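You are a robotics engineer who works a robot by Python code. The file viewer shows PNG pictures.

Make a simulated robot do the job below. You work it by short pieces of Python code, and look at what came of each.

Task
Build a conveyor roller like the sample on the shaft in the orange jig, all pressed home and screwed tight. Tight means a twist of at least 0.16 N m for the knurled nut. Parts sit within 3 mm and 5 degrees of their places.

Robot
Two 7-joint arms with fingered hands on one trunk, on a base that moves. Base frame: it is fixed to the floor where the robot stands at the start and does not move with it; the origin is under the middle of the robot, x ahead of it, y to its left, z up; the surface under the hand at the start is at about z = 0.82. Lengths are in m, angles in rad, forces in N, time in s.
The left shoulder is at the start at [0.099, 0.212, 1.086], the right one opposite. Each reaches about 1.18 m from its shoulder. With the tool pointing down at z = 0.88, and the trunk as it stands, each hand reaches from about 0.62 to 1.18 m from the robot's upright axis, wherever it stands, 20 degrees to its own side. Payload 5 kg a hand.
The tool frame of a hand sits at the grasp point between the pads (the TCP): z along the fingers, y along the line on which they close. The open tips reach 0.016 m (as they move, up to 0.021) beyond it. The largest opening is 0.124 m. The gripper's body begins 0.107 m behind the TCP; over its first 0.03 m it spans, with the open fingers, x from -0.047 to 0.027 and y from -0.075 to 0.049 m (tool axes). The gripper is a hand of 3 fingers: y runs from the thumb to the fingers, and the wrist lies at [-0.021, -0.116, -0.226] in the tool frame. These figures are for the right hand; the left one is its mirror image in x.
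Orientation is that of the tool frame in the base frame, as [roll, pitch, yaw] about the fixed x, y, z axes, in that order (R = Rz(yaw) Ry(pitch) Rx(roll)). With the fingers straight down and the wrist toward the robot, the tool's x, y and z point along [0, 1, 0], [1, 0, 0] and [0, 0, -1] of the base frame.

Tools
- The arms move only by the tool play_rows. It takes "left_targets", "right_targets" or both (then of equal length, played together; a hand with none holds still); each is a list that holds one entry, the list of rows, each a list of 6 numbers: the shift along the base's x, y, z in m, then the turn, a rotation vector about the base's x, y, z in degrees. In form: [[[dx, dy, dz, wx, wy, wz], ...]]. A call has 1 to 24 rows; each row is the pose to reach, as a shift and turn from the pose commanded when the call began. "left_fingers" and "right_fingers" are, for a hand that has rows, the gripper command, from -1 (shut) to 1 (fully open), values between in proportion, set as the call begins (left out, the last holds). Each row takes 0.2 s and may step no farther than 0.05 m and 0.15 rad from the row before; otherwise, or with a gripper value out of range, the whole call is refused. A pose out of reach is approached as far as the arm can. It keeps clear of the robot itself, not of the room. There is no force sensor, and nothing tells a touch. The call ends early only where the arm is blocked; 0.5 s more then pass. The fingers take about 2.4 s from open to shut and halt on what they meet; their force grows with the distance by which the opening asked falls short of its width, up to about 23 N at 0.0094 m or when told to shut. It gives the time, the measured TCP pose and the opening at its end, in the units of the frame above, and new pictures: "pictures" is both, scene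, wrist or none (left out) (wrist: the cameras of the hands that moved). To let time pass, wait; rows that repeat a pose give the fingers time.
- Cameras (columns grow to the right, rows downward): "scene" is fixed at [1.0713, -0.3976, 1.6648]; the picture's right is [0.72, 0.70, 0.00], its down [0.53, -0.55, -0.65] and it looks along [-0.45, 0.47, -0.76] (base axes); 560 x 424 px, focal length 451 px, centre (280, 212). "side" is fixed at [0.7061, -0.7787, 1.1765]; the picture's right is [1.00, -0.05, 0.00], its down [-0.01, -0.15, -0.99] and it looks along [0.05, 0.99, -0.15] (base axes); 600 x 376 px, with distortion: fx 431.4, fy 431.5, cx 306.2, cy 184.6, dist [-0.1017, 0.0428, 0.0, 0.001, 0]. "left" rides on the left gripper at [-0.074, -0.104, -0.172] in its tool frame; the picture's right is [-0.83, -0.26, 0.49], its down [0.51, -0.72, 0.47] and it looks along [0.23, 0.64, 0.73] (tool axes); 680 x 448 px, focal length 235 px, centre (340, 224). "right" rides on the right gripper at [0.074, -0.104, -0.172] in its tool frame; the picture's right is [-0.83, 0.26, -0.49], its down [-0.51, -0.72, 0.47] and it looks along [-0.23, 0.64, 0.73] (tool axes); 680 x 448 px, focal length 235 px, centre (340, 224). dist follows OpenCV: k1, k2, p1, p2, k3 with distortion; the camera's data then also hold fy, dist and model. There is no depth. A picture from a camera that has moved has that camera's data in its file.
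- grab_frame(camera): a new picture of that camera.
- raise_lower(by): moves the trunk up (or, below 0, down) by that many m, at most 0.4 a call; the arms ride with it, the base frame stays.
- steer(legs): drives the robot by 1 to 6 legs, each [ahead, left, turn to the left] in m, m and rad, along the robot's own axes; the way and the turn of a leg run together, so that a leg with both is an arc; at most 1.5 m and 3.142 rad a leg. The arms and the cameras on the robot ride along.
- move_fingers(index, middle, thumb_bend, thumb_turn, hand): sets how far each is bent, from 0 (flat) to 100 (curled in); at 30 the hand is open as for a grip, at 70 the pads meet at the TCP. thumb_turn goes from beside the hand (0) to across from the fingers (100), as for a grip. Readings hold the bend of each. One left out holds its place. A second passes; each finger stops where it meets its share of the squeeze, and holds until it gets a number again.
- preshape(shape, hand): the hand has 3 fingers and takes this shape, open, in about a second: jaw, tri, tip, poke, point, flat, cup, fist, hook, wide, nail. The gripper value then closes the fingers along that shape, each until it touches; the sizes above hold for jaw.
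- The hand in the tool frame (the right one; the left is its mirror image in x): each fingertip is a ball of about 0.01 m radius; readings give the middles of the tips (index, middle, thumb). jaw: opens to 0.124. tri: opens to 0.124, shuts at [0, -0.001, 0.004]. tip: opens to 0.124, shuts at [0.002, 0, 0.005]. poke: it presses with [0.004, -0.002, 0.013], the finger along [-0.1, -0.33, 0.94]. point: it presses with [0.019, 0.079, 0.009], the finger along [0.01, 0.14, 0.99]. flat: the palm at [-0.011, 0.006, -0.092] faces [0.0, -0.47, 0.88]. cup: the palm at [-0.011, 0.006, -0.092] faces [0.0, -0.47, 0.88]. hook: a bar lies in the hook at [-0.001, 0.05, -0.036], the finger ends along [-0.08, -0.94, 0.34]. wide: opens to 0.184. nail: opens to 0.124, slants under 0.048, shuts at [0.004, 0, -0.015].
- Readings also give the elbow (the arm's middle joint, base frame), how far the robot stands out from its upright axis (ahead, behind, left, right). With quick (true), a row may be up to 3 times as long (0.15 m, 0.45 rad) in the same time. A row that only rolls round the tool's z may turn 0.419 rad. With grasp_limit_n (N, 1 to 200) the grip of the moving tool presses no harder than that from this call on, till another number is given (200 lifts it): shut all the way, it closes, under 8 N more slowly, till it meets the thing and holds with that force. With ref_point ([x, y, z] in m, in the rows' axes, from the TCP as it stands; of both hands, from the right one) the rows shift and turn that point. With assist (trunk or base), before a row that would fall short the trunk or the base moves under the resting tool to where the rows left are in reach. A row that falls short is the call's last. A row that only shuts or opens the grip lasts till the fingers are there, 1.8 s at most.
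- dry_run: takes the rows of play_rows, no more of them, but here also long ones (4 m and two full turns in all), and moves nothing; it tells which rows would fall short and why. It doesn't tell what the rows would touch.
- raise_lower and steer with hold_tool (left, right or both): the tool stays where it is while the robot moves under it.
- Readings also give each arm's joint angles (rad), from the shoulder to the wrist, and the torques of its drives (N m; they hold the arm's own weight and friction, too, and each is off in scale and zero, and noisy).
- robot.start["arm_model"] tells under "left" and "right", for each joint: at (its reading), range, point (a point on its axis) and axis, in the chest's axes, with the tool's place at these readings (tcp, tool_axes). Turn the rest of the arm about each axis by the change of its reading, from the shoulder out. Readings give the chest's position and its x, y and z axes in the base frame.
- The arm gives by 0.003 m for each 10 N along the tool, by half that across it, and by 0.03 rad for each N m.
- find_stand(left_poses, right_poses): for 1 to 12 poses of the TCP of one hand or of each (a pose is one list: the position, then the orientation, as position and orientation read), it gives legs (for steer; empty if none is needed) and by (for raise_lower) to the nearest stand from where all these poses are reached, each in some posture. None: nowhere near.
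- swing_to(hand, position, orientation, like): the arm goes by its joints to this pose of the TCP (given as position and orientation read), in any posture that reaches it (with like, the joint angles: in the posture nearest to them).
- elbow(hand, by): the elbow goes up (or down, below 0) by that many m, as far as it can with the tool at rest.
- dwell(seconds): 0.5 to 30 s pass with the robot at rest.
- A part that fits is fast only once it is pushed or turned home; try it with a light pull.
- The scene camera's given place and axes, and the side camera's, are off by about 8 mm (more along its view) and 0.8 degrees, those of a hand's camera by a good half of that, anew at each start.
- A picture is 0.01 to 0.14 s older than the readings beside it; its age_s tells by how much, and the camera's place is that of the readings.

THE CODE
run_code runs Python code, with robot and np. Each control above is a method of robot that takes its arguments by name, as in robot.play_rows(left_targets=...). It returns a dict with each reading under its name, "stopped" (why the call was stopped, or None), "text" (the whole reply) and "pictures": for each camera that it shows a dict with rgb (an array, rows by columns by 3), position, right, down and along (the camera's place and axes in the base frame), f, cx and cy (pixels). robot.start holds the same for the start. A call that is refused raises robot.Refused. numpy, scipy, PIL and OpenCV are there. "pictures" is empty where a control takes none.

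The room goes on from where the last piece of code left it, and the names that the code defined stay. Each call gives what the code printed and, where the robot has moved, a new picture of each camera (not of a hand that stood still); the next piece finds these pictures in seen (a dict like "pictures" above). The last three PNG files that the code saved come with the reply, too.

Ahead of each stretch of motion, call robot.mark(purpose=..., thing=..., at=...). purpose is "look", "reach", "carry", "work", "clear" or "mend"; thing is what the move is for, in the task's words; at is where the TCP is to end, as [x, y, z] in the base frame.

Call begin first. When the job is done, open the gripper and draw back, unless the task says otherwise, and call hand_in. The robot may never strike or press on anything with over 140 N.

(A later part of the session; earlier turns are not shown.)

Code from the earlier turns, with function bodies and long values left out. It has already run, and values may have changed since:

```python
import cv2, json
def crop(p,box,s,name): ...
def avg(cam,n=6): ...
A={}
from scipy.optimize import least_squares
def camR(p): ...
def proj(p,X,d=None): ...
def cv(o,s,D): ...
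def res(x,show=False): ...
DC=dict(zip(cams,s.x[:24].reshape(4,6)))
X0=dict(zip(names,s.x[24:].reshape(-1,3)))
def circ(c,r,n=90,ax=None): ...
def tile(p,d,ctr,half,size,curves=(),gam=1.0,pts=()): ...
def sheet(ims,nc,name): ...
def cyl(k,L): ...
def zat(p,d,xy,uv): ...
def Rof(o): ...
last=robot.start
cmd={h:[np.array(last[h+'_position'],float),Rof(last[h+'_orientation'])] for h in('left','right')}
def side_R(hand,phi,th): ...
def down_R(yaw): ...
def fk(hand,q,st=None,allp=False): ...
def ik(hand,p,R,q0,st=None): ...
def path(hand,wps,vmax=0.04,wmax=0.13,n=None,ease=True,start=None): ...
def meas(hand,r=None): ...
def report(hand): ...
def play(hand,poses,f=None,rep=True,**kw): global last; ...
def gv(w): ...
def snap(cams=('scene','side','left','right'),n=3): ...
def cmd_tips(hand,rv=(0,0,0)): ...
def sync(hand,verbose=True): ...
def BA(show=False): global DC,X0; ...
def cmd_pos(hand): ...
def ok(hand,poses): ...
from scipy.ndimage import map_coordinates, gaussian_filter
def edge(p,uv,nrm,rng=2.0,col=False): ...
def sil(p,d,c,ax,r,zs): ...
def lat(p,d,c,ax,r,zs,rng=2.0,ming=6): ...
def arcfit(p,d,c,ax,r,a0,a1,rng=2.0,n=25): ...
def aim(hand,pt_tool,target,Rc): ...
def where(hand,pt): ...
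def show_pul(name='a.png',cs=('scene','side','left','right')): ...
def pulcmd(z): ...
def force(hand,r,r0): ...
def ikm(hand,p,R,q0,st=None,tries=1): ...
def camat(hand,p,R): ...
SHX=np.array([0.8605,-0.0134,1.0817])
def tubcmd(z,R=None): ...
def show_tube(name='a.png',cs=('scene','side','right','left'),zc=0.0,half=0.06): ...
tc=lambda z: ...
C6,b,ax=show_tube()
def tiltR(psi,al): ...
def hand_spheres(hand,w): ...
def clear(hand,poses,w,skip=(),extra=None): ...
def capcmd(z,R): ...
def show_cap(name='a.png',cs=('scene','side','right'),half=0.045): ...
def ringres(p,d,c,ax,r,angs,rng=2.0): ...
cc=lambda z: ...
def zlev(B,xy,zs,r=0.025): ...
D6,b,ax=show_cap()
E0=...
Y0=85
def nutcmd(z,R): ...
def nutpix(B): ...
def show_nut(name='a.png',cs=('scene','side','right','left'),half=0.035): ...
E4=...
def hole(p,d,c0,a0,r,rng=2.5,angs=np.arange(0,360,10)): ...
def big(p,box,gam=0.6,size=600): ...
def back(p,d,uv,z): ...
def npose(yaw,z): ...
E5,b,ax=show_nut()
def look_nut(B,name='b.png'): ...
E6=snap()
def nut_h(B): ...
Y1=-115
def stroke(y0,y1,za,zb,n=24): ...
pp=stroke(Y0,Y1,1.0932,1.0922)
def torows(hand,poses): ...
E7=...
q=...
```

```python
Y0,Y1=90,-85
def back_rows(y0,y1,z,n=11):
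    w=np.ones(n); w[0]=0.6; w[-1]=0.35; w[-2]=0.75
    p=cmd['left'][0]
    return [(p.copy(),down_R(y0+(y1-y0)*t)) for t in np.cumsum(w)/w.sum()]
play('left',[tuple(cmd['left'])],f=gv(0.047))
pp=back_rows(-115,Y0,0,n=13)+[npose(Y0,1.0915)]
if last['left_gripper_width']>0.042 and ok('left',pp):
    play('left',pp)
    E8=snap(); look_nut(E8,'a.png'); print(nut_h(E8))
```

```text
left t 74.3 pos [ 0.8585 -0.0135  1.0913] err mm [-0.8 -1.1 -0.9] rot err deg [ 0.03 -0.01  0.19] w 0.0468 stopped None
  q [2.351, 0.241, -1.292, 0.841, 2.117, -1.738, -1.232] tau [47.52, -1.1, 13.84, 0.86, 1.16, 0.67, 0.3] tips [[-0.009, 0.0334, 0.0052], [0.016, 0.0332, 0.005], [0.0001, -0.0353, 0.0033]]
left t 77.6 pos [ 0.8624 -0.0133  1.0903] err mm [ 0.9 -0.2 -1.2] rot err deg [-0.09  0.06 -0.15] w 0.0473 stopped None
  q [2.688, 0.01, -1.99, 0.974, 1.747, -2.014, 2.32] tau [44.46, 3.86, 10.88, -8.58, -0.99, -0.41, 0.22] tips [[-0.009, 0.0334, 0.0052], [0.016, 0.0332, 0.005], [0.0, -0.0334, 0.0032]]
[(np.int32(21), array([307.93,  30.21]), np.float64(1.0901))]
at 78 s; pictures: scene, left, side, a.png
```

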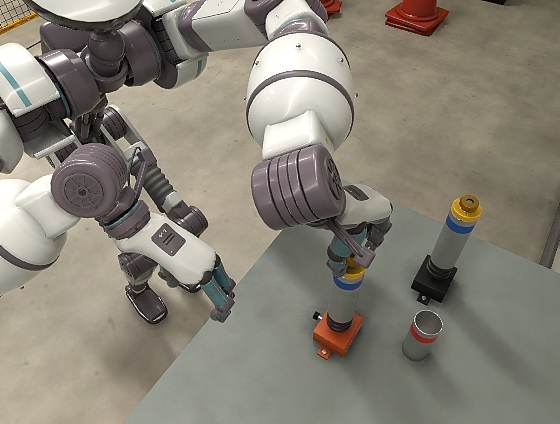

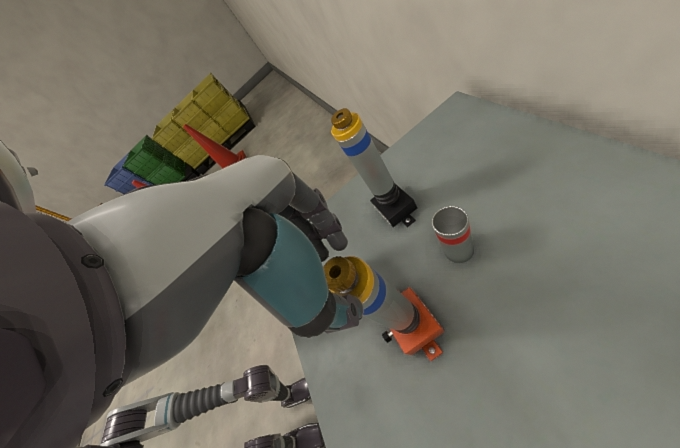

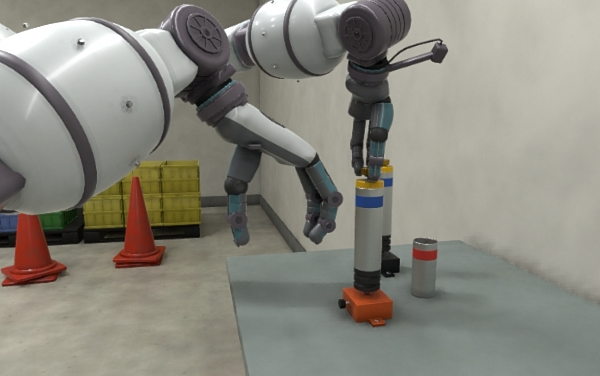

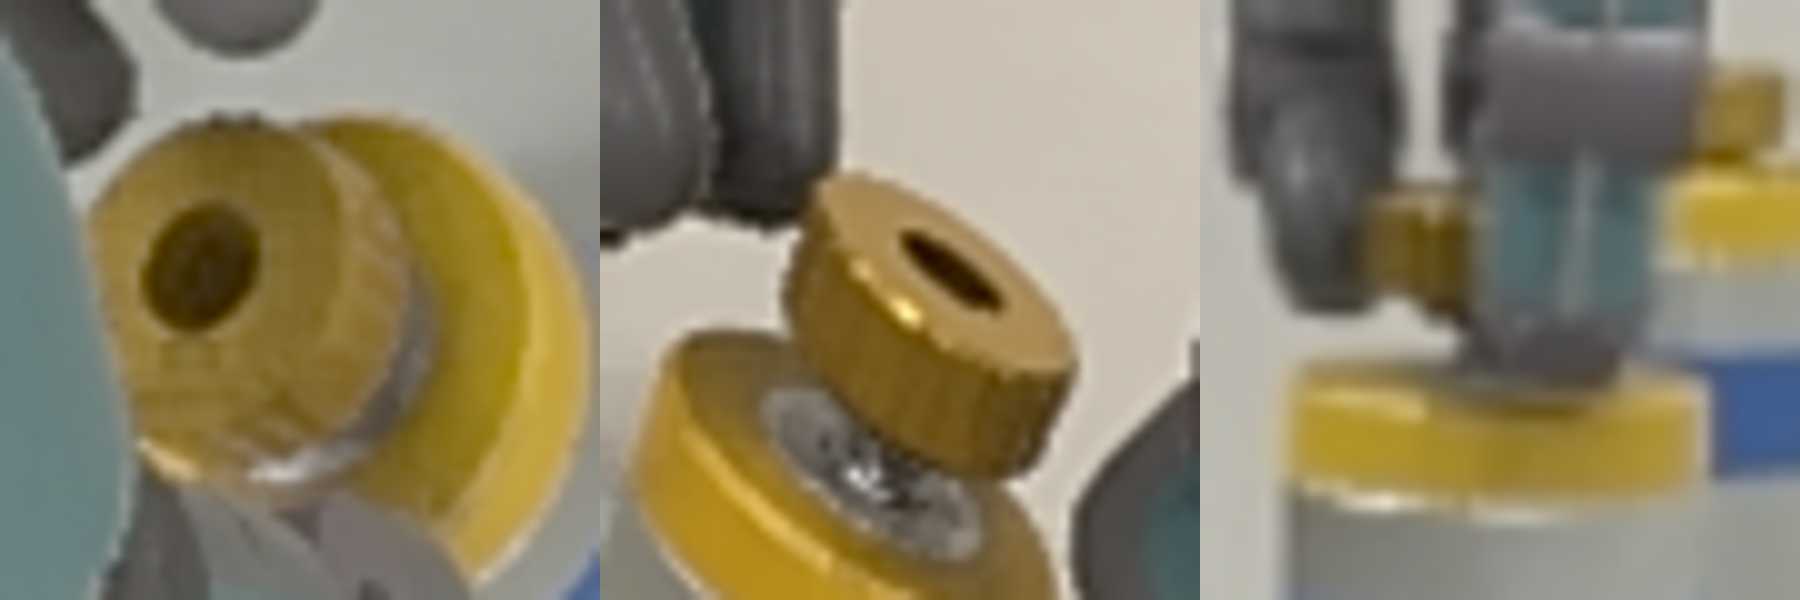

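```python
def nut_top(B):
    p=B['right']; d=DC['right']
    # offset of this picture from the band's upper edge
    v=p['position'][:2]-SHX[:2]; a0=np.arctan2(v[1],v[0]); dz=[]
    for a in a0+np.radians(np.linspace(-30,30,13)):
        X=np.array([SHX[0]+.025*np.cos(a),SHX[1]+.025*np.sin(a),1.0425]); u=proj(p,[X,X+[0,0,.001]],d); n=u[1]-u[0]; k=np.linalg.norm(n)
        e,g=edge(p,u[0],n/k,3.)
        if e is not None: dz.append(e/k)
    u=proj(p,[*SHX[:2],1.088],d)[0]; x0,y0=int(u[0])-10,int(u[1])-11; W=p['rgb'][y0:y0+22,x0:x0+20].astype(float)
    m=((W.sum(2)<110)).astype(np.uint8); n,lab,st,ce=cv2.connectedComponentsWithStats(m)
    c=[(st[i,4],ce[i]) for i in range(1,n) if st[i,4]>8]
    if not c: return None
    ce=max(c,key=lambda t:t[0])[1]
    return round(zat(p,d,SHX,ce[1]+y0+.5)-(np.median(dz)-0.6)/1000,4)
print([nut_top(Bq) for Bq in(E5,E6,E8)])
HIST=[]
def turn(zc,dz=0.001,n=15,lim=None):
    global last
    w=np.ones(n); w[0]=0.5; w[-1]=0.5
    rows=[npose(Y0,zc)]*3+[npose(Y0+(Y1-Y0)*t,zc-dz*t) for t in np.cumsum(w)/w.sum()]
    kw={} if lim is None else {'grasp_limit_n':lim}
    try: play('left',rows,f=-1,**kw)
    except robot.Refused as e:
        print('refused',e); play('left',[npose(Y0,zc)]*3+stroke(Y0,Y1,zc,zc-dz,21),f=-1,**kw)
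    HIST.append(last)
def rewind(zc):
    pp=[tuple(cmd['left'])]+back_rows(Y1,Y0,0,n=11)+[npose(Y0,zc)]
    play('left',pp[:1],f=gv(0.047),rep=False)
    assert last['left_gripper_width']>0.042
    play('left',pp[1:],rep=False)
turn(1.0915); F1=snap(('scene','side','right'),2)
rewind(1.0905); E9=snap(); look_nut(E9,'a.png'); print(nut_top(E9),last['time'])
```

```text
[np.float64(1.093), np.float64(1.0932), np.float64(1.0902)]
left t 82.8 pos [ 0.8593 -0.0122  1.0909] err mm [0.2 0.8 0.4] rot err deg [-0.25 -0.14  0.04] w 0.0235 stopped None
  q [2.372, 0.41, -1.375, 1.154, 2.032, -1.375, -0.695] tau [45.61, -3.95, 17.58, -0.47, 1.11, 1.57, 0.31] tips [[-0.0088, 0.0195, 0.0039], [0.0152, 0.018, 0.005], [-0.0008, -0.0228, 0.0027]]
1.0895 87.1
at 87 s; pictures: scene, side, a.png
```

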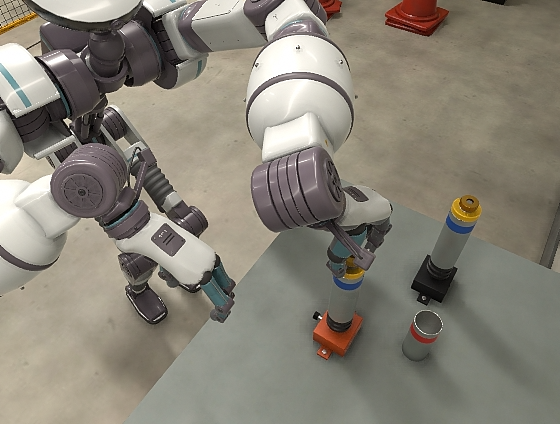

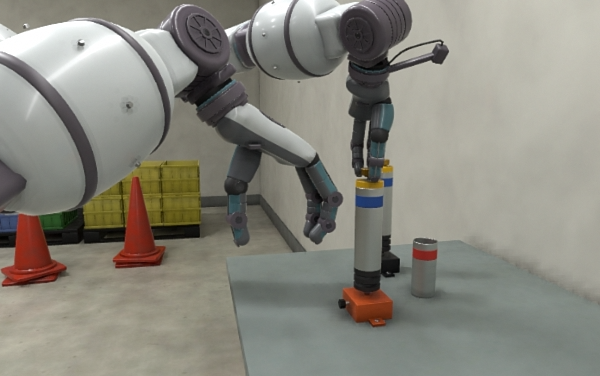

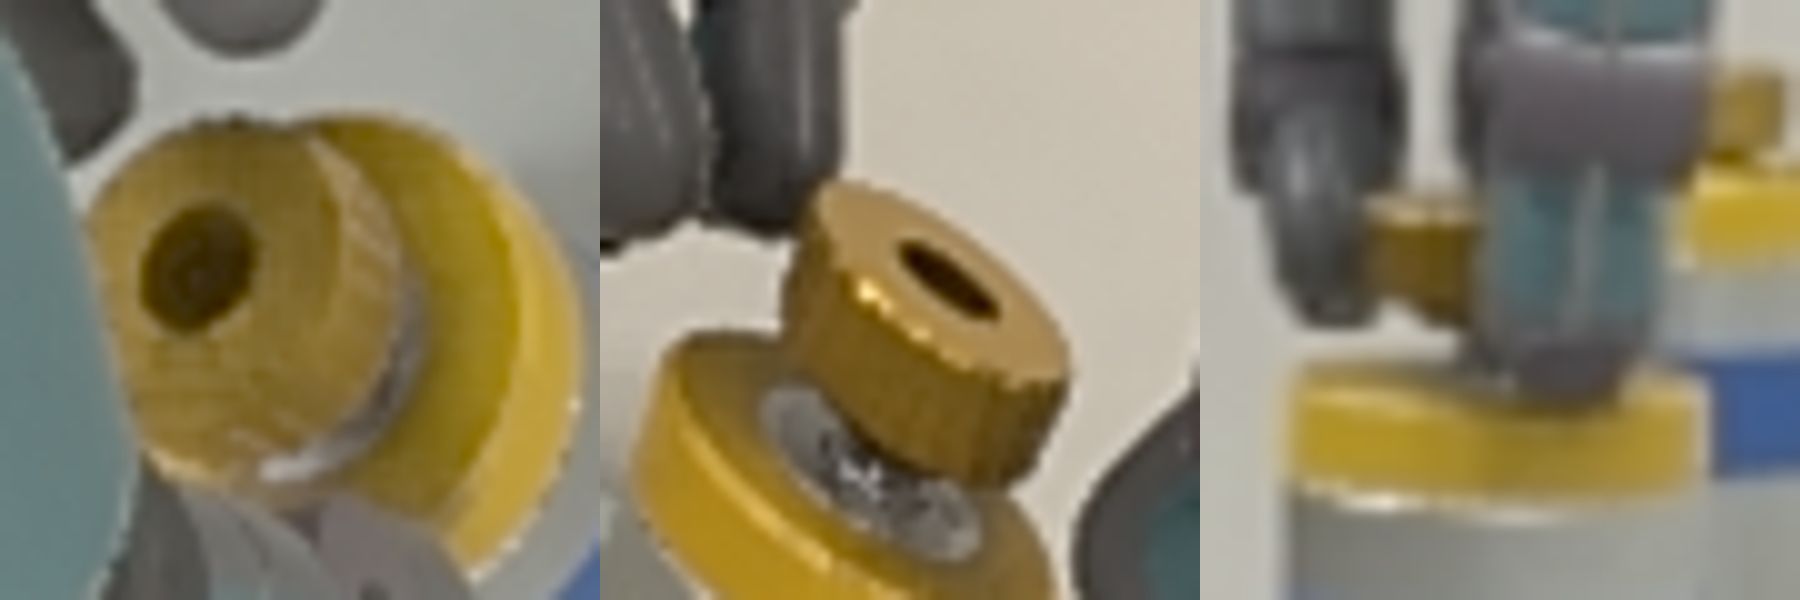

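```python
def gapmeas(B):
    """nut hole minus bearing/cap edge, in the right camera: mm of the nut's top above the cap's lower edge"""
    p=B['right']; d=DC['right']
    u=proj(p,[*SHX[:2],1.088],d)[0]; x0,y0=int(u[0])-10,int(u[1])-11; W=p['rgb'][y0:y0+22,x0:x0+20].astype(float)
    s=W.sum(2); m=(s<130).astype(np.uint8); n,lab,st,ce=cv2.connectedComponentsWithStats(m)
    i=1+np.argmin([np.linalg.norm(ce[j]+[x0,y0]-u)+(100 if st[j,4]<10 else 0) for j in range(1,n)])
    M=cv2.dilate((lab==i).astype(np.uint8),np.ones((3,3)))>0; wt=np.clip(280-s,0,None)*M; yy,xx=np.indices(s.shape)
    hv=(wt*yy).sum()/wt.sum()+y0+.5
    R_=p['rgb'].astype(float); bl=np.clip((R_[...,2]-R_[...,0])/(R_.sum(2)+1),0,0.2); ub=proj(p,[*SHX[:2],1.033],d)[0].astype(int)
    sub=bl[ub[1]-25:ub[1]+30,ub[0]-30:ub[0]+30]; sub=sub*(sub>0.03); bv=(sub*np.indices(sub.shape)[0]).sum()/sub.sum()+ub[1]-25
    return round(hv,2),round(bv,2),round(bv-hv,2)
print([gapmeas(Bq) for Bq in(E4,E5,E6,E8,E9)])
ES=[E9]
zc=1.0905
for k in range(3):
    turn(zc,0.0008); 
    if last['stopped']: break
    zc=max(1.0875,zc-0.0007)
    rewind(zc); ES.append(snap(('right','side','left'),2)); print(k,gapmeas(ES[-1]),last['time'])
look_nut(ES[-1],'a.png')
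```

```text
[(np.float64(34.97), np.float64(85.51), np.float64(50.54)), (np.float64(28.72), np.float64(85.27), np.float64(56.55)), (np.float64(29.04), np.float64(85.48), np.float64(56.44)), (np.float64(30.2), np.float64(85.55), np.float64(55.35)), (np.float64(31.12), np.float64(85.61), np.float64(54.49))]
left t 92.4 pos [ 0.859  -0.0121  1.0907] err mm [-0.1  0.9  1. ] rot err deg [-0.11 -0.41 -0.24] w 0.0224 stopped None
  q [2.356, 0.41, -1.358, 1.157, 2.012, -1.382, -0.696] tau [45.54, -1.53, 17.48, -0.78, 0.74, 1.5, 0.27] tips [[-0.008, 0.0211, 0.0054], [0.0166, 0.0187, 0.0055], [0.0008, -0.0226, 0.0041]]
0 (np.float64(32.07), np.float64(85.69), np.float64(53.62)) 96.7
left t 101.5 pos [ 0.859  -0.0118  1.0895] err mm [-0.1  1.2  0.5] rot err deg [-0.48 -0.21 -0.3 ] w 0.0203 stopped None
  q [2.372, 0.414, -1.393, 1.157, 2.044, -1.361, -0.705] tau [45.66, -2.33, 17.79, -1.74, 0.73, 1.94, 0.18] tips [[-0.0086, 0.0206, 0.0047], [0.0159, 0.0176, 0.0045], [-0.0013, -0.0243, 0.0046]]
1 (np.float64(32.93), np.float64(85.71), np.float64(52.79)) 105.9
left t 110.5 pos [ 0.859  -0.0138  1.0897] err mm [-0.1 -0.8  1.4] rot err deg [-0.42 -0.21  0.04] w 0.0199 stopped None
  q [2.375, 0.417, -1.396, 1.161, 2.046, -1.358, -0.7] tau [43.84, -1.27, 15.98, -1.59, 0.42, 1.15, 0.15] tips [[-0.0078, 0.0193, 0.0064], [0.0157, 0.0179, 0.0051], [-0.0006, -0.024, 0.0042]]
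2 (np.float64(33.83), np.float64(85.67), np.float64(51.84)) 115.0
at 115 s; pictures: scene, side, a.png
```

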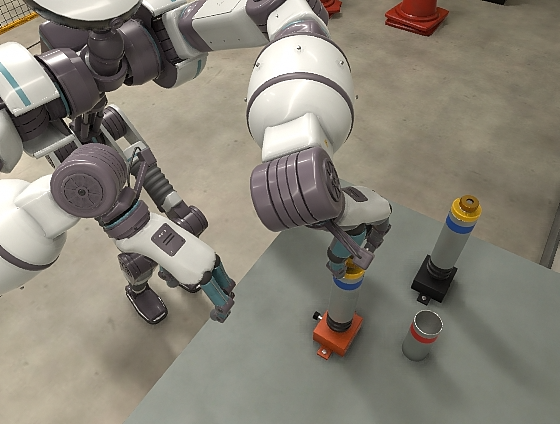

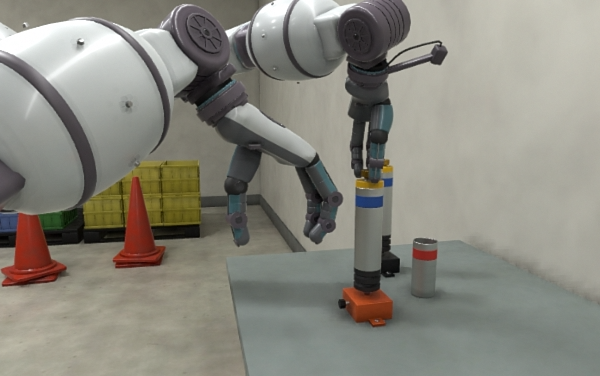

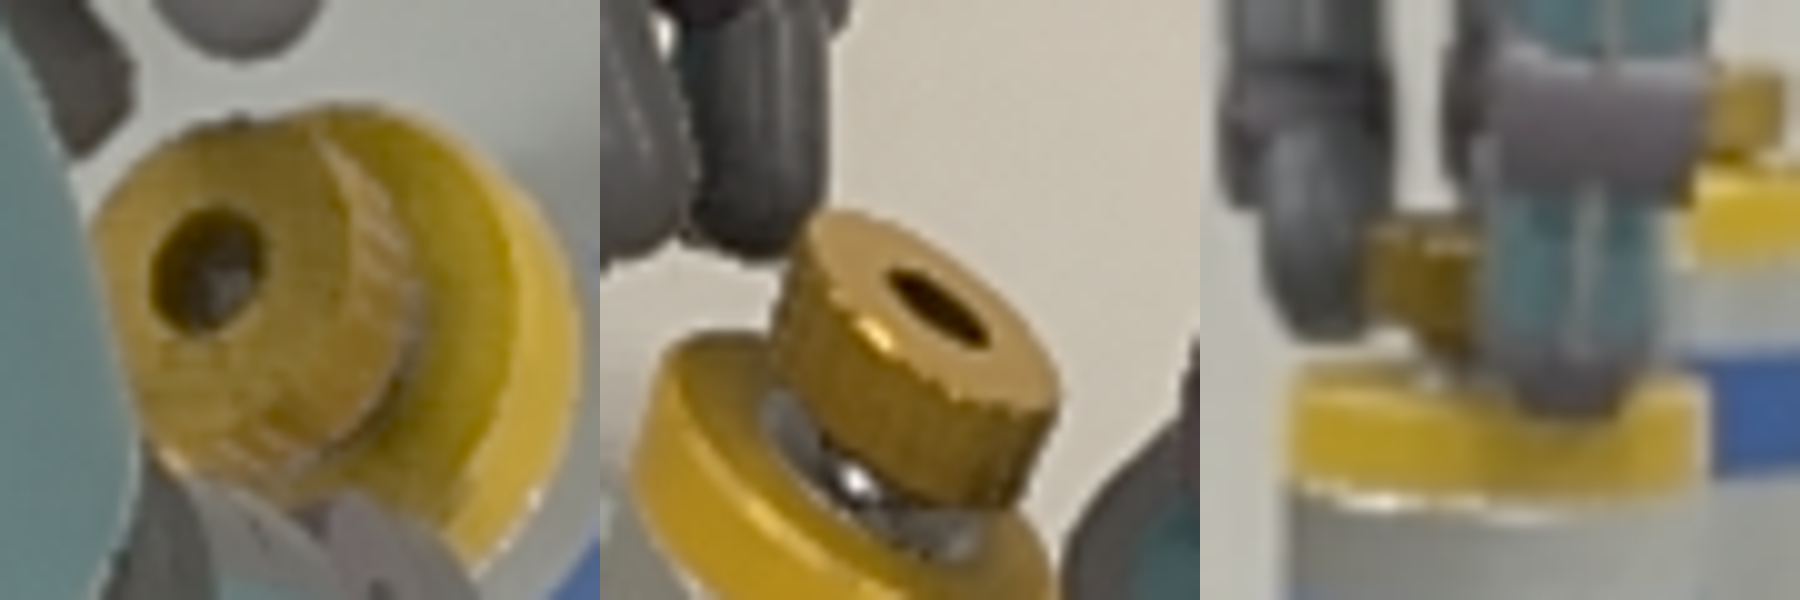

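```python
G=[gapmeas(Bq)[2] for Bq in ES]
for k in range(3):
    turn(zc,0.0006)
    if last['stopped']: break
    zc=max(1.0875,zc-0.0006)
    rewind(zc); ES.append(snap(('right','side','left'),2)); G.append(gapmeas(ES[-1])[2]); print(k,gapmeas(ES[-1]),round(G[-2]-G[-1],2),last['time'])
    if G[-2]-G[-1]<0.65: break
look_nut(ES[-1],'a.png')
```

```text
left t 119.8 pos [ 0.8603 -0.0125  1.0875] err mm [ 1.2  0.5 -0.3] rot err deg [-0.74 -0.52 -0.08] w 0.021 stopped None
  q [2.381, 0.421, -1.398, 1.164, 2.051, -1.351, -0.702] tau [43.86, -3.16, 15.95, -0.46, 1.08, 0.69, 0.33] tips [[-0.0091, 0.0213, 0.0053], [0.0161, 0.0182, 0.0034], [0.0, -0.0239, 0.0034]]
0 (np.float64(34.7), np.float64(85.69), np.float64(51.0)) 0.84 124.2
left t 129.1 pos [ 0.8583 -0.0141  1.0875] err mm [-0.8 -1.1  0.3] rot err deg [-0.4  -0.38 -0.36] w 0.0258 stopped None
  q [2.37, 0.417, -1.398, 1.161, 2.047, -1.356, -0.707] tau [45.37, -1.47, 17.6, -2.12, 0.46, 1.3, 0.12] tips [[-0.0088, 0.0207, 0.0052], [0.0156, 0.0238, 0.0055], [-0.0032, -0.0227, 0.003]]
1 (np.float64(35.38), np.float64(85.46), np.float64(50.08)) 0.92 133.0
left t 138.1 pos [ 0.8582 -0.0129  1.088 ] err mm [-0.9  0.1  1.1] rot err deg [-0.33 -0.55 -0.02] w 0.0214 stopped None
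  q [2.372, 0.419, -1.396, 1.164, 2.042, -1.353, -0.702] tau [43.2, -2.64, 15.47, -0.8, 0.55, 0.96, 0.08] tips [[-0.0087, 0.0186, 0.0053], [0.0152, 0.0188, 0.0043], [-0.001, -0.0243, 0.0035]]
2 (np.float64(36.04), np.float64(85.82), np.float64(49.78)) 0.3 142.6
at 143 s; pictures: scene, side, a.png
```

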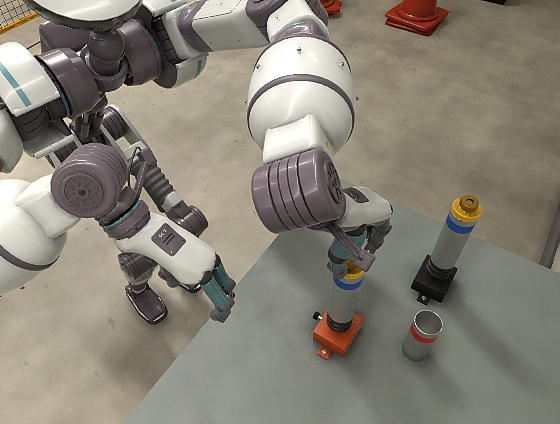

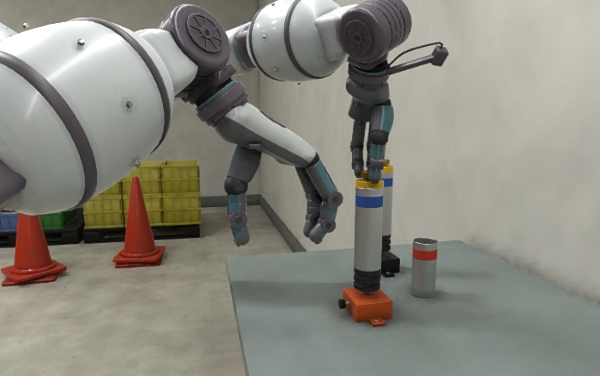

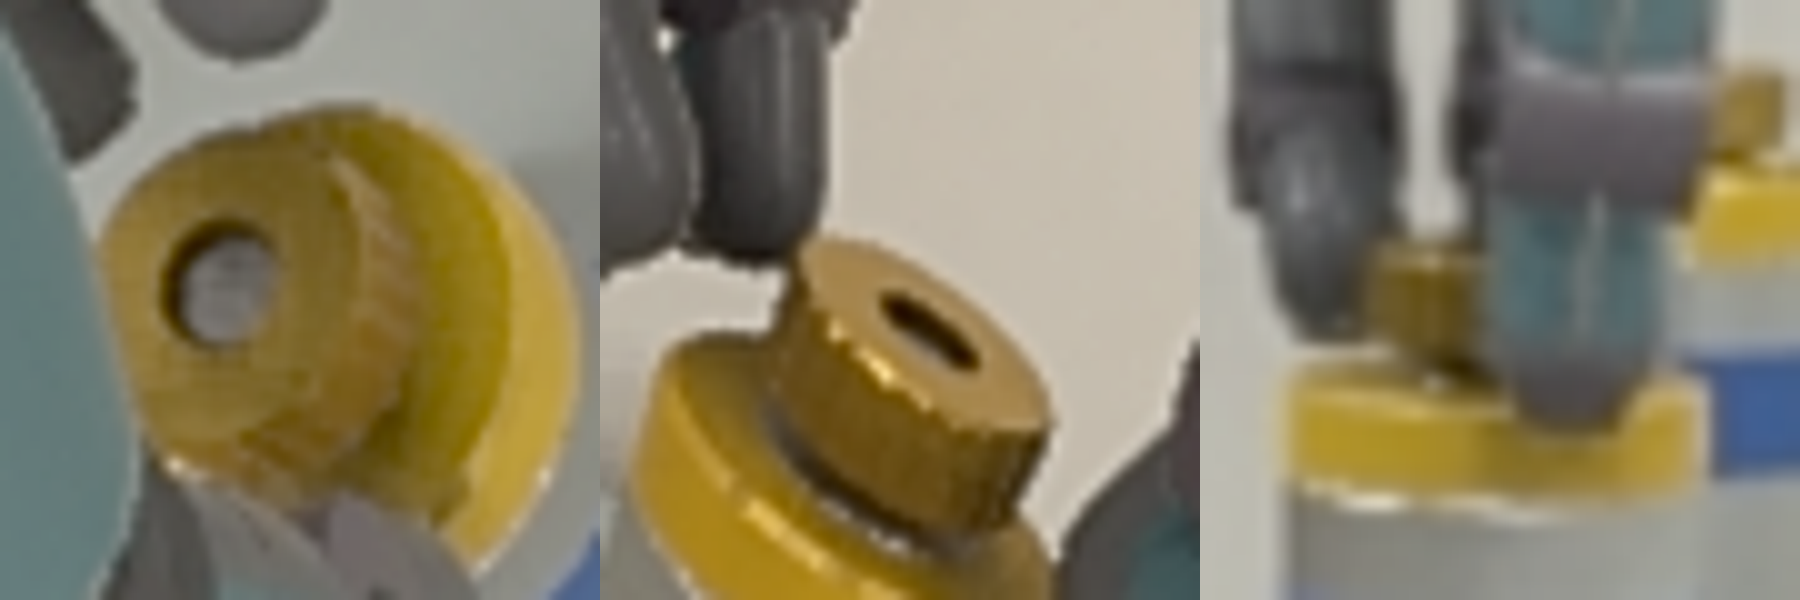

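```python
def edges_v(B):
    p=B['right']; d=DC['right']; out=[]
    # far rim of the nut's top against the wall, and the cap's left far rim against the wall
    img=p['rgb'].astype(float); sat=(img[...,0]-img[...,2])/(img[...,0]+1)
    def ev(x,y0,y1,thr):
        col=sat[y0:y1,x]; i=np.argmax(col>thr); return y0+i-1+(thr-col[i-1])/(col[i]-col[i-1])
    return img,sat,ev
def shift(Ba,Bb,box,cam='right'):
    a=cv2.GaussianBlur(Ba[cam]['rgb'].astype(np.float32),(0,0),0.8); b_=cv2.GaussianBlur(Bb[cam]['rgb'].astype(np.float32),(0,0),0.8)
    fa=(a[...,0]-a[...,2])/(a.sum(2)+1); fb=(b_[...,0]-b_[...,2])/(b_.sum(2)+1)
    yy,xx=np.mgrid[box[1]:box[3],box[0]:box[2]]
    s=least_squares(lambda t:(map_coordinates(fb,[yy+t[1],xx+t[0]],order=3)-fa[yy,xx]).ravel(),[0,0.5],loss='soft_l1',f_scale=0.02); return s.x
for i in range(1,len(ES)):
    hv=int(gapmeas(ES[i-1])[0]); 
    sn=shift(ES[i-1],ES[i],(305,hv-11,324,hv+10)); sb=shift(ES[i-1],ES[i],(268,55,315,100))
    print(i,(sn-sb).round(2),sb.round(2))
sheet([big(Bq['side'],(352,160,388,196),0.7,450) for Bq in ES[-4:]]+[big(Bq['right'],(280,15,330,65),0.7,450) for Bq in ES[-4:]],4,'a.png')
S=X0['samp']
cur=lambda xy:[circ([*xy[:2],1.0860],0.015,30),circ([*xy[:2],1.0695],0.025,40)]
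sheet([tile(ES[-1]['side'],DC['side'],[*SHX[:2],1.07],0.04,500,cur(SHX),0.7),tile(A['side'],DC['side'],[*S[:2],1.07],0.04,500,cur(S),0.7),tile(C6['right'],DC['right'],[*S[:2],1.07],0.04,500,[],0.7),tile(D6['right'],DC['right'],[*S[:2],1.07],0.04,500,[],0.7)],4,'b.png')
print([(h['left_joint torques'][4:]) for h in HIST])
```

```text
1 [-0.24  0.9 ] [0.08 0.13]
2 [-0.26  0.93] [-0.07 -0.06]
3 [-0.3   0.84] [-0.07 -0.04]
4 [-0.21  0.9 ] [-0.04 -0.02]
5 [-0.24  0.9 ] [-0.01 -0.16]
6 [-0.43  0.41] [0.13 0.35]
[[1.11, 1.57, 0.31], [0.74, 1.5, 0.27], [0.73, 1.94, 0.18], [0.42, 1.15, 0.15], [1.08, 0.69, 0.33], [0.46, 1.3, 0.12], [0.55, 0.96, 0.08]]
at 143 s; pictures: a.png, b.png
```

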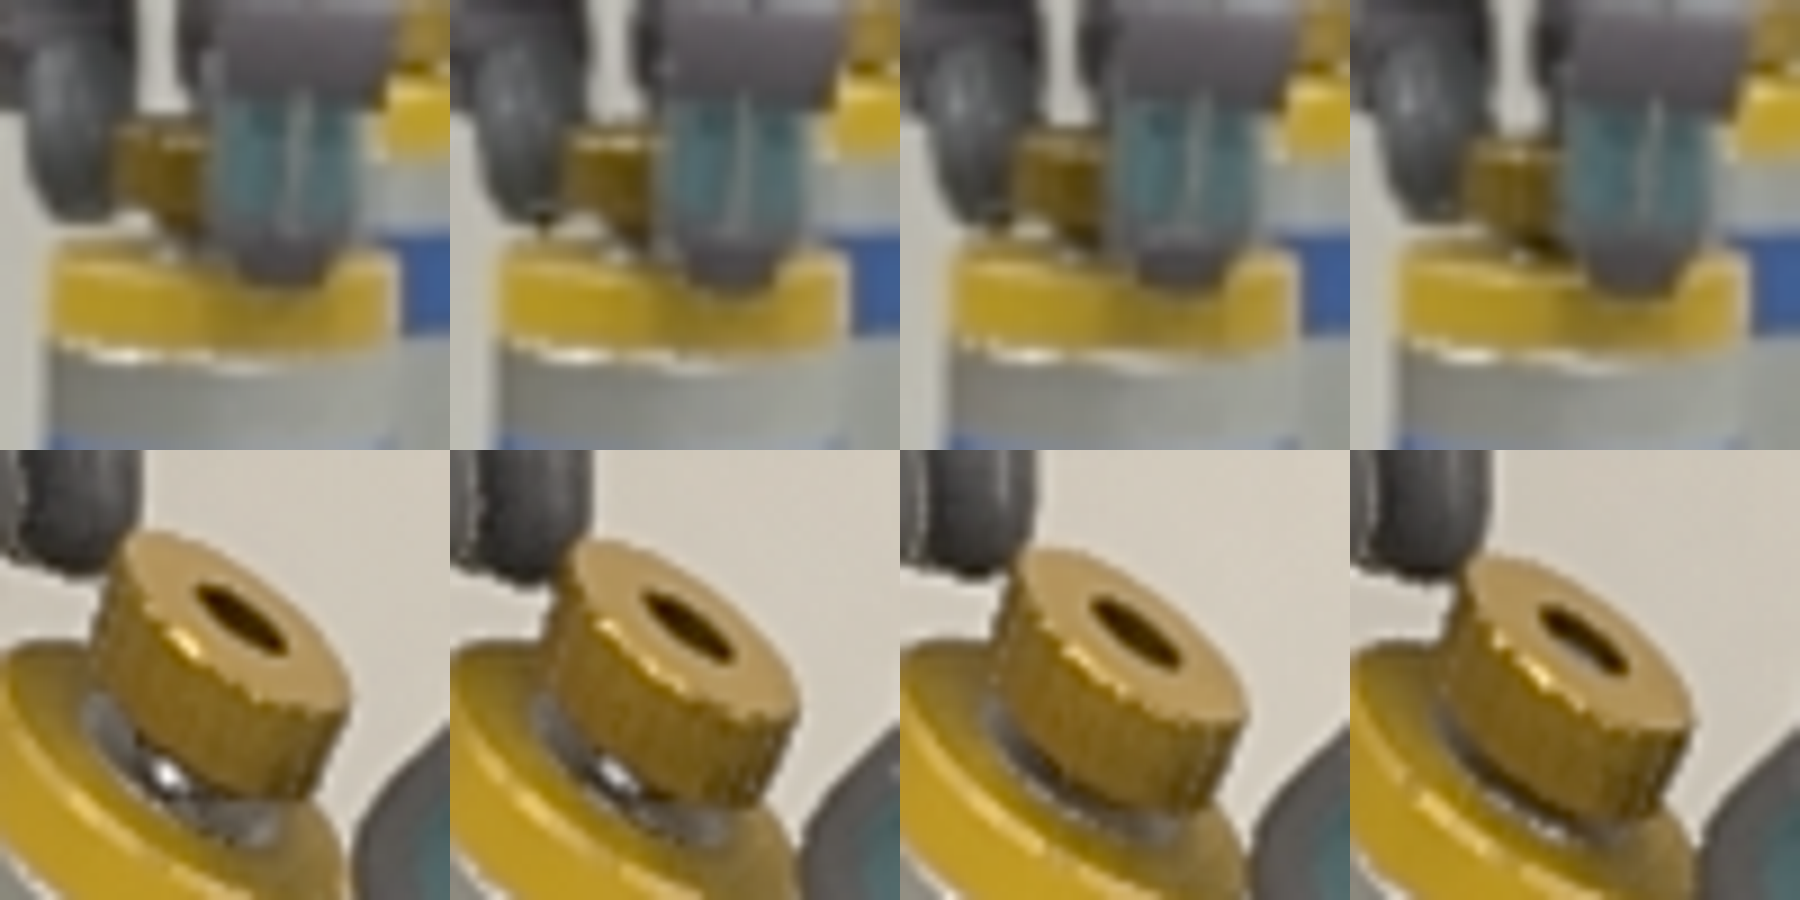

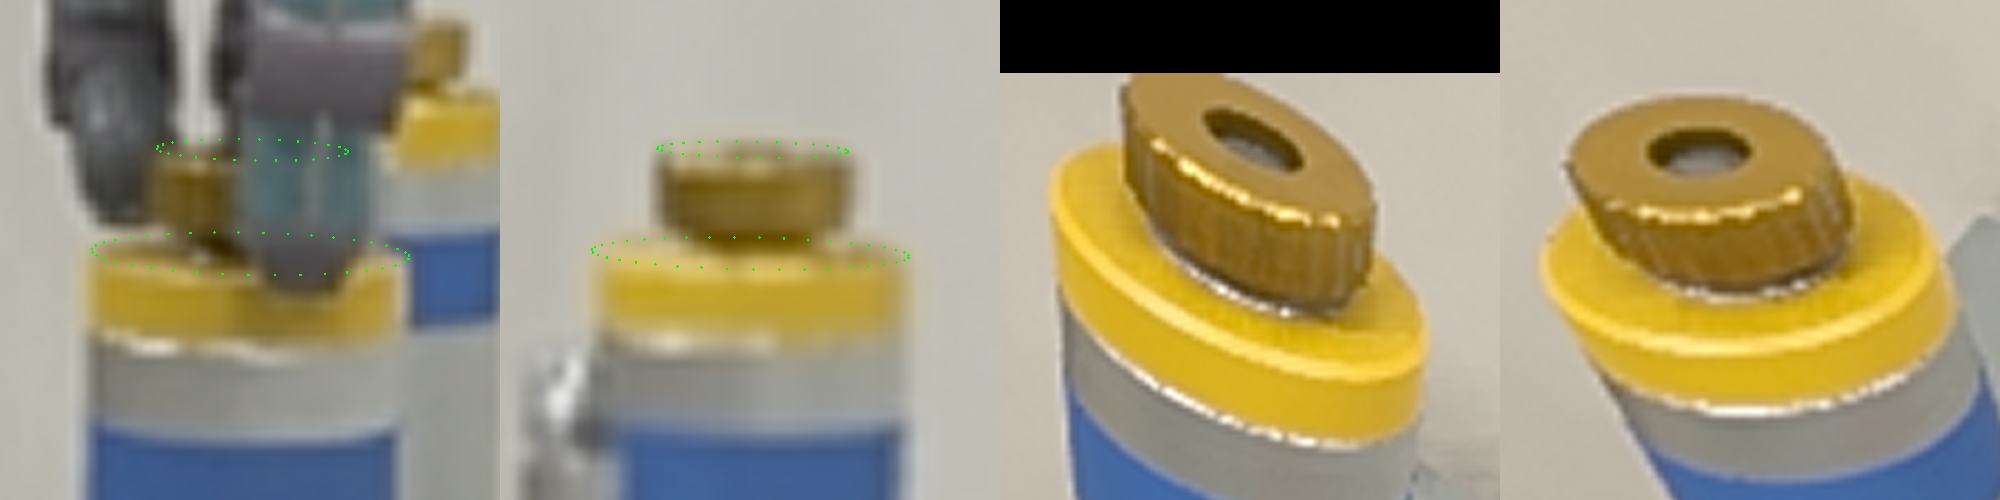

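```python
zc=1.0878
play('left',[npose(Y0,zc)]*3,f=-1,grasp_limit_n=200); rg0=last
T0=snap(('right','left','side'),3); TS=[T0]; RS_=[last]
for ya,yb in[(90,60),(60,30)]:
    play('left',stroke(ya,yb,zc,zc,5)); TS.append(snap(('right','left','side'),3)); RS_.append(last)
sheet([big(Bq['left'],(312,245,372,305),0.6,500) for Bq in TS]+[big(Bq['right'],(275,10,335,70),0.7,500) for Bq in TS],3,'a.png')
print([gapmeas(Bq) for Bq in TS])
```

```text
left t 144.7 pos [ 0.8612 -0.0144  1.0877] err mm [-0.3 -1.3 -0.1] rot err deg [0.09 0.11 0.03] w 0.025 stopped None
  q [2.672, 0.014, -1.976, 0.979, 1.728, -2.019, 2.327] tau [44.12, 3.67, 10.6, -8.62, -0.93, -0.46, 0.24] tips [[-0.0093, 0.02, 0.0058], [0.0152, 0.0187, 0.003], [-0.0002, -0.0225, 0.0027]]
left t 146.1 pos [ 0.8606 -0.0136  1.0874] err mm [-0.7  0.1 -0.4] rot err deg [ 0.2  -0.18  0.12] w 0.0242 stopped None
  q [2.731, 0.14, -1.957, 1.253, 1.585, -1.773, 1.997] tau [41.38, 1.2, 14.22, -9.11, -1.17, 0.62, 0.36] tips [[-0.0077, 0.021, 0.0052], [0.0159, 0.0169, 0.003], [-0.0024, -0.0234, 0.0037]]
left t 147.8 pos [ 0.8602 -0.0138  1.0875] err mm [-0.6  0.3 -0.3] rot err deg [ 0.1  -0.05  0.61] w 0.0234 stopped None
  q [2.7, 0.293, -1.852, 1.445, 1.421, -1.553, 1.625] tau [41.4, -0.42, 15.76, -8.18, -1.76, 0.61, -0.06] tips [[-0.0093, 0.0199, 0.0043], [0.0159, 0.0169, 0.003], [-0.003, -0.0213, 0.0027]]
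[(np.float64(35.78), np.float64(85.97), np.float64(50.18)), (np.float64(32.9), np.float64(85.26), np.float64(52.36)), (np.float64(31.48), np.float64(85.45), np.float64(53.97))]
at 148 s; pictures: scene, left, side, a.png
```

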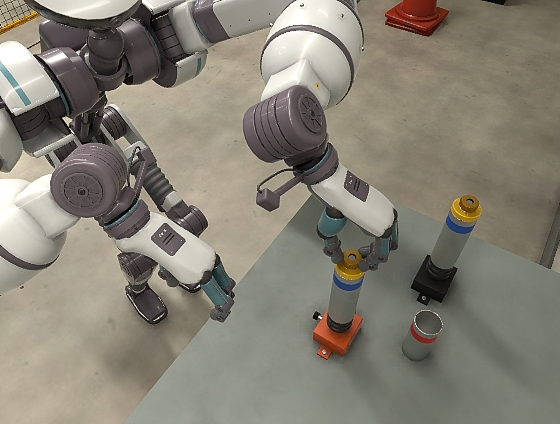

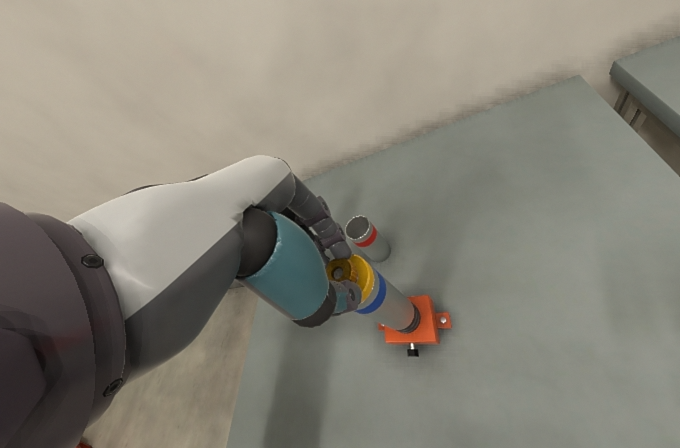

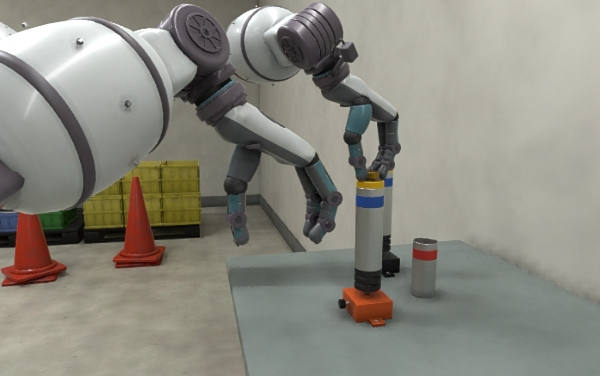

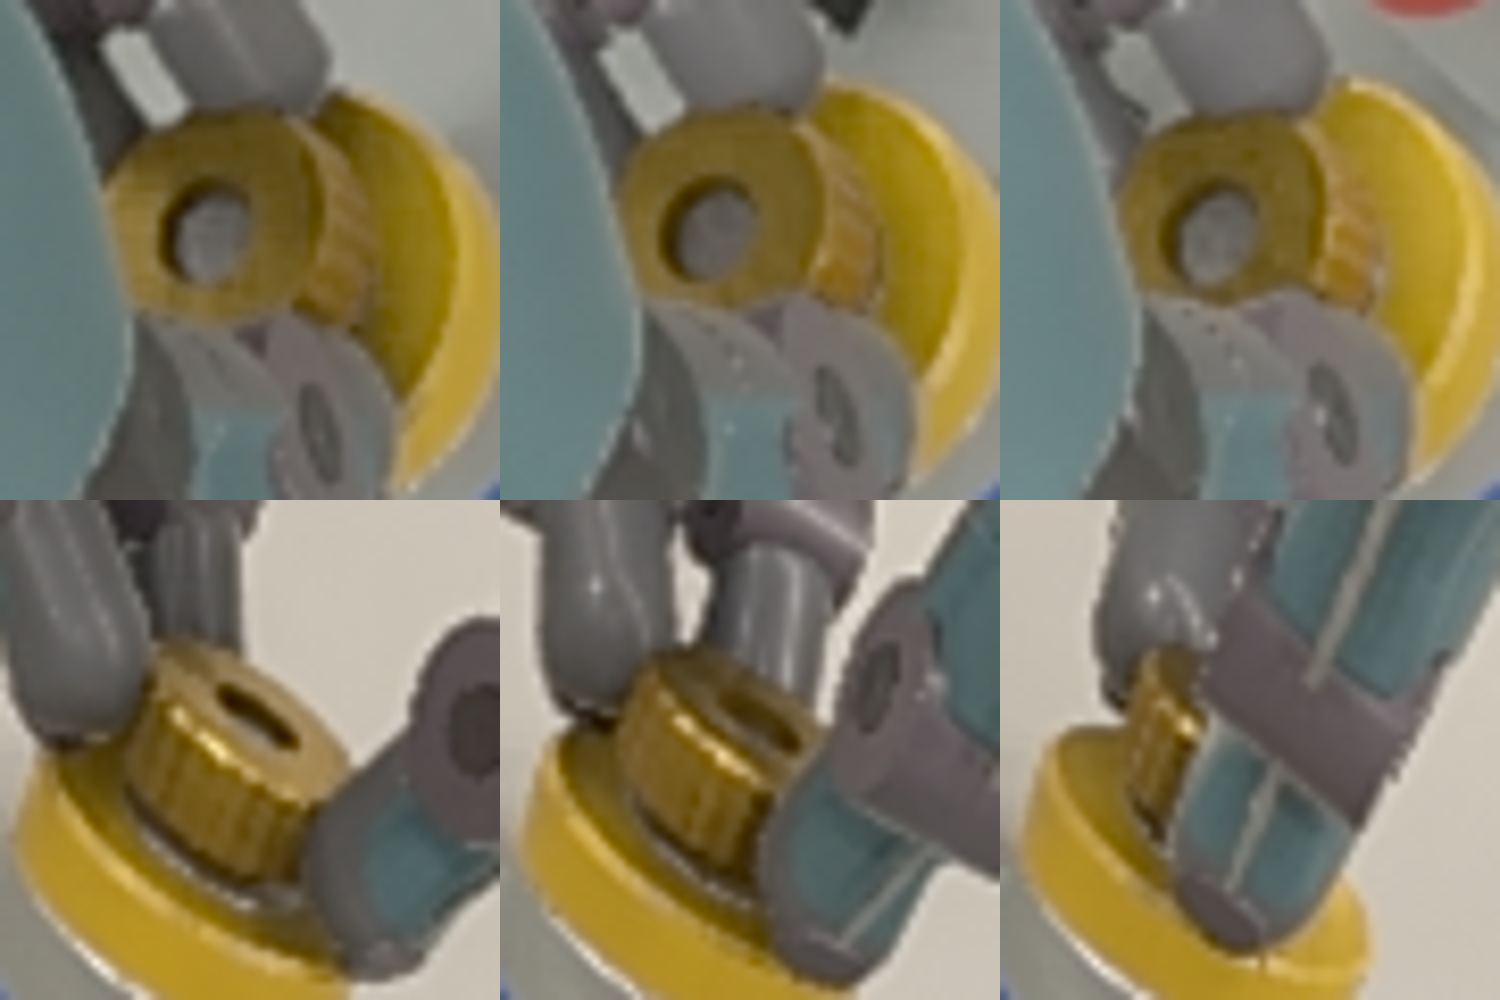

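```python
play('left',stroke(30,18,zc,zc,3)); TS.append(snap(('right','left','side','scene'),3)); RS_.append(last)
rr=[last]+[robot.dwell(seconds=0.5) for _ in range(2)]; last=rr[-1]
for r in rr: print(r['left_joint torques'],np.degrees((meas('left',r)[1]*cmd['left'][1].inv()).as_rotvec()).round(2))
sheet([big(Bq['left'],(318,250,368,300),0.6,600) for Bq in TS[1:]],3,'a.png')
```

```text
left t 148.9 pos [ 0.8612 -0.0179  1.0879] err mm [ 0.6 -3.7  0.1] rot err deg [0.37 0.15 0.23] w 0.0241 stopped None
  q [2.691, 0.346, -1.831, 1.491, 1.403, -1.442, 1.445] tau [40.38, 2.82, 15.81, -7.74, -1.28, -0.66, -0.26] tips [[-0.0091, 0.0185, 0.0041], [0.0152, 0.0198, 0.0044], [-0.0013, -0.0224, 0.0025]]
[40.38, 2.82, 15.81, -7.74, -1.28, -0.66, -0.26] [0.37 0.15 0.23]
[40.45, 3.65, 14.72, -8.12, -1.55, -1.01, -0.27] [0.17 0.02 0.23]
[40.5, 3.9, 14.6, -8.51, -1.55, -1.11, -0.3] [0.17 0.02 0.23]
at 150 s; pictures: scene, left, side, a.png
```

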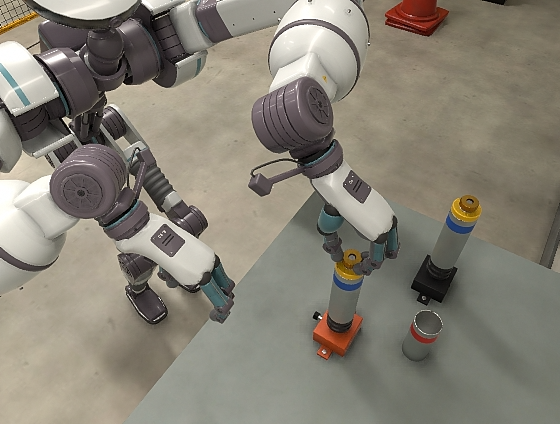

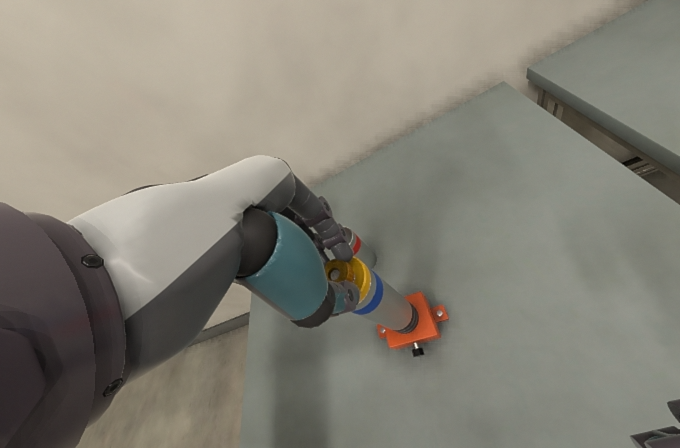

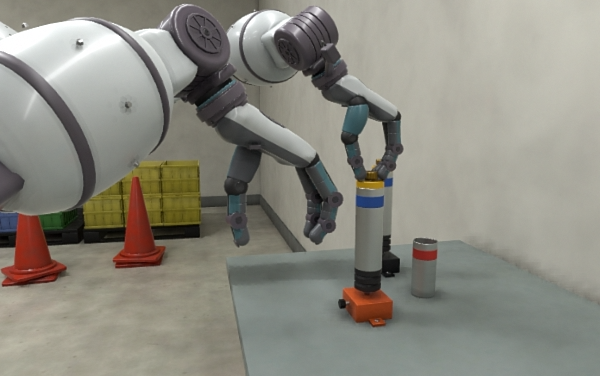

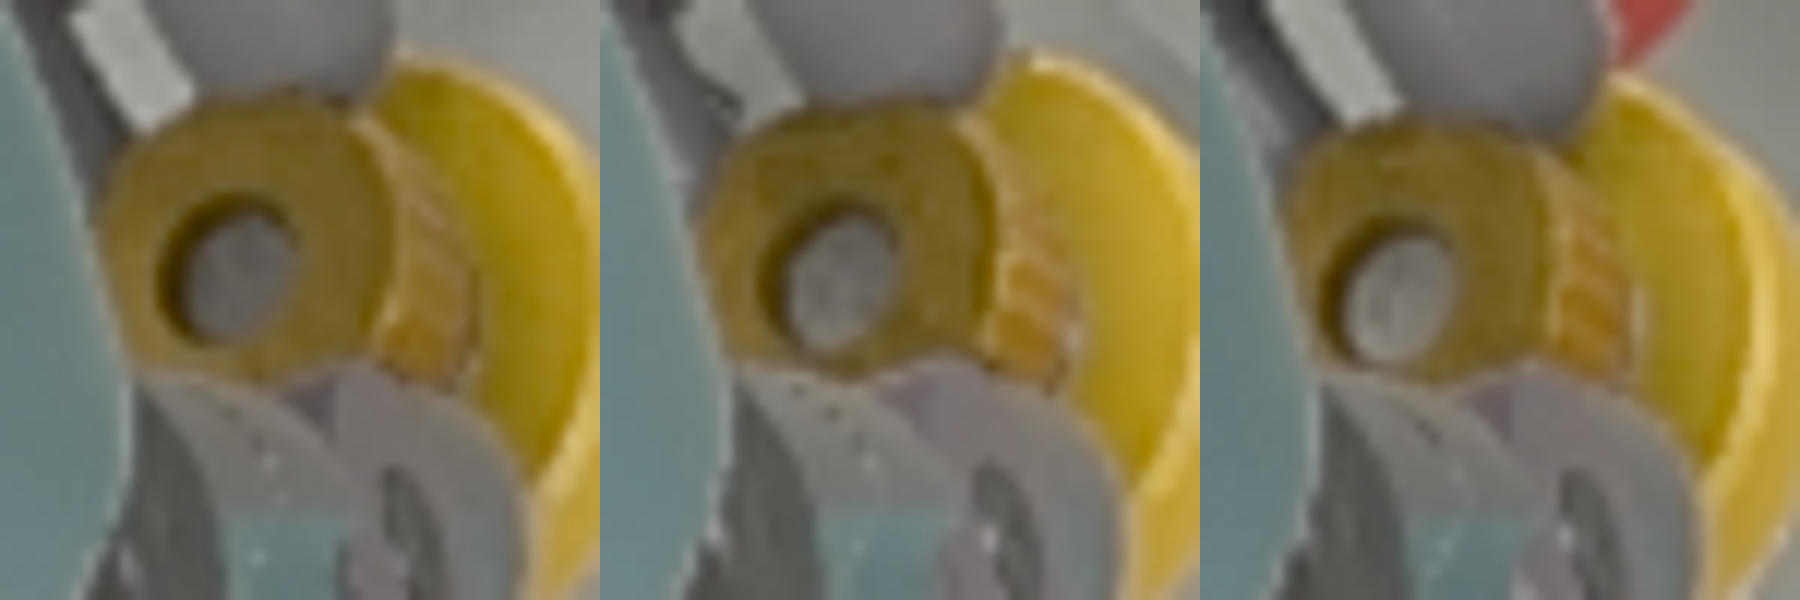

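```python
robot.mark(purpose='clear',thing='knurled nut',at=[0.80,0.12,1.16])
play('left',[tuple(cmd['left'])],f=gv(0.05))
ru=[last]+[robot.dwell(seconds=0.5) for _ in range(1)]; last=ru[-1]
tl=np.mean([r['left_joint torques'] for r in rr],0); tu=np.mean([r['left_joint torques'] for r in ru],0); print(tl,tu,tl-tu)
p,R,pts,axs=fk('left',rr[-1]['left_joint angles'],rr[-1],True); c=np.array([0.8606,-0.0134,1.082])
J=np.c_[np.cross(axs,c-pts),axs]; sg=np.array([0.7,0.7,0.5,0.5,0.15,0.15,0.06])
Am=np.r_[J/sg[:,None],np.c_[np.zeros((2,3)),np.eye(3)[:2]/0.1]]
x=np.linalg.lstsq(Am,np.r_[(tl-tu)/sg,0,0],rcond=None)[0]; print('wrench by robot',x.round(2),'sd',np.sqrt(np.diag(np.linalg.inv(Am.T@Am))).round(2))
print(J[6])
T9=snap(); look_nut(T9,'a.png')
```

```text
left t 151.3 pos [ 0.8607 -0.0134  1.0884] err mm [0.1 0.8 0.6] rot err deg [ 0.21  0.1  -0.05] w 0.049 stopped None
  q [2.691, 0.351, -1.831, 1.496, 1.401, -1.438, 1.442] tau [40.82, -1.15, 16.34, -8.18, -1.14, 0.58, 0.25] tips [[-0.0085, 0.0352, 0.0044], [0.0159, 0.0338, 0.005], [0.0004, -0.0356, 0.0033]]
[40.4433  3.4567 15.0433 -8.1233 -1.46   -0.9267 -0.2767] [40.57  -1.05  16.68  -7.98  -1.185  0.62   0.3  ] [-0.1267  4.5067 -1.6367 -0.1433 -0.275  -1.5467 -0.5767]
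wrench by robot [-2.35  6.77  0.27 -0.03 -0.01 -0.34] sd [0.73 0.55 0.69 0.09 0.1  0.09]
[ 0.0275 -0.0393  0.0103 -0.5702 -0.1903  0.7991]
at 152 s; pictures: scene, left, side, a.png
```

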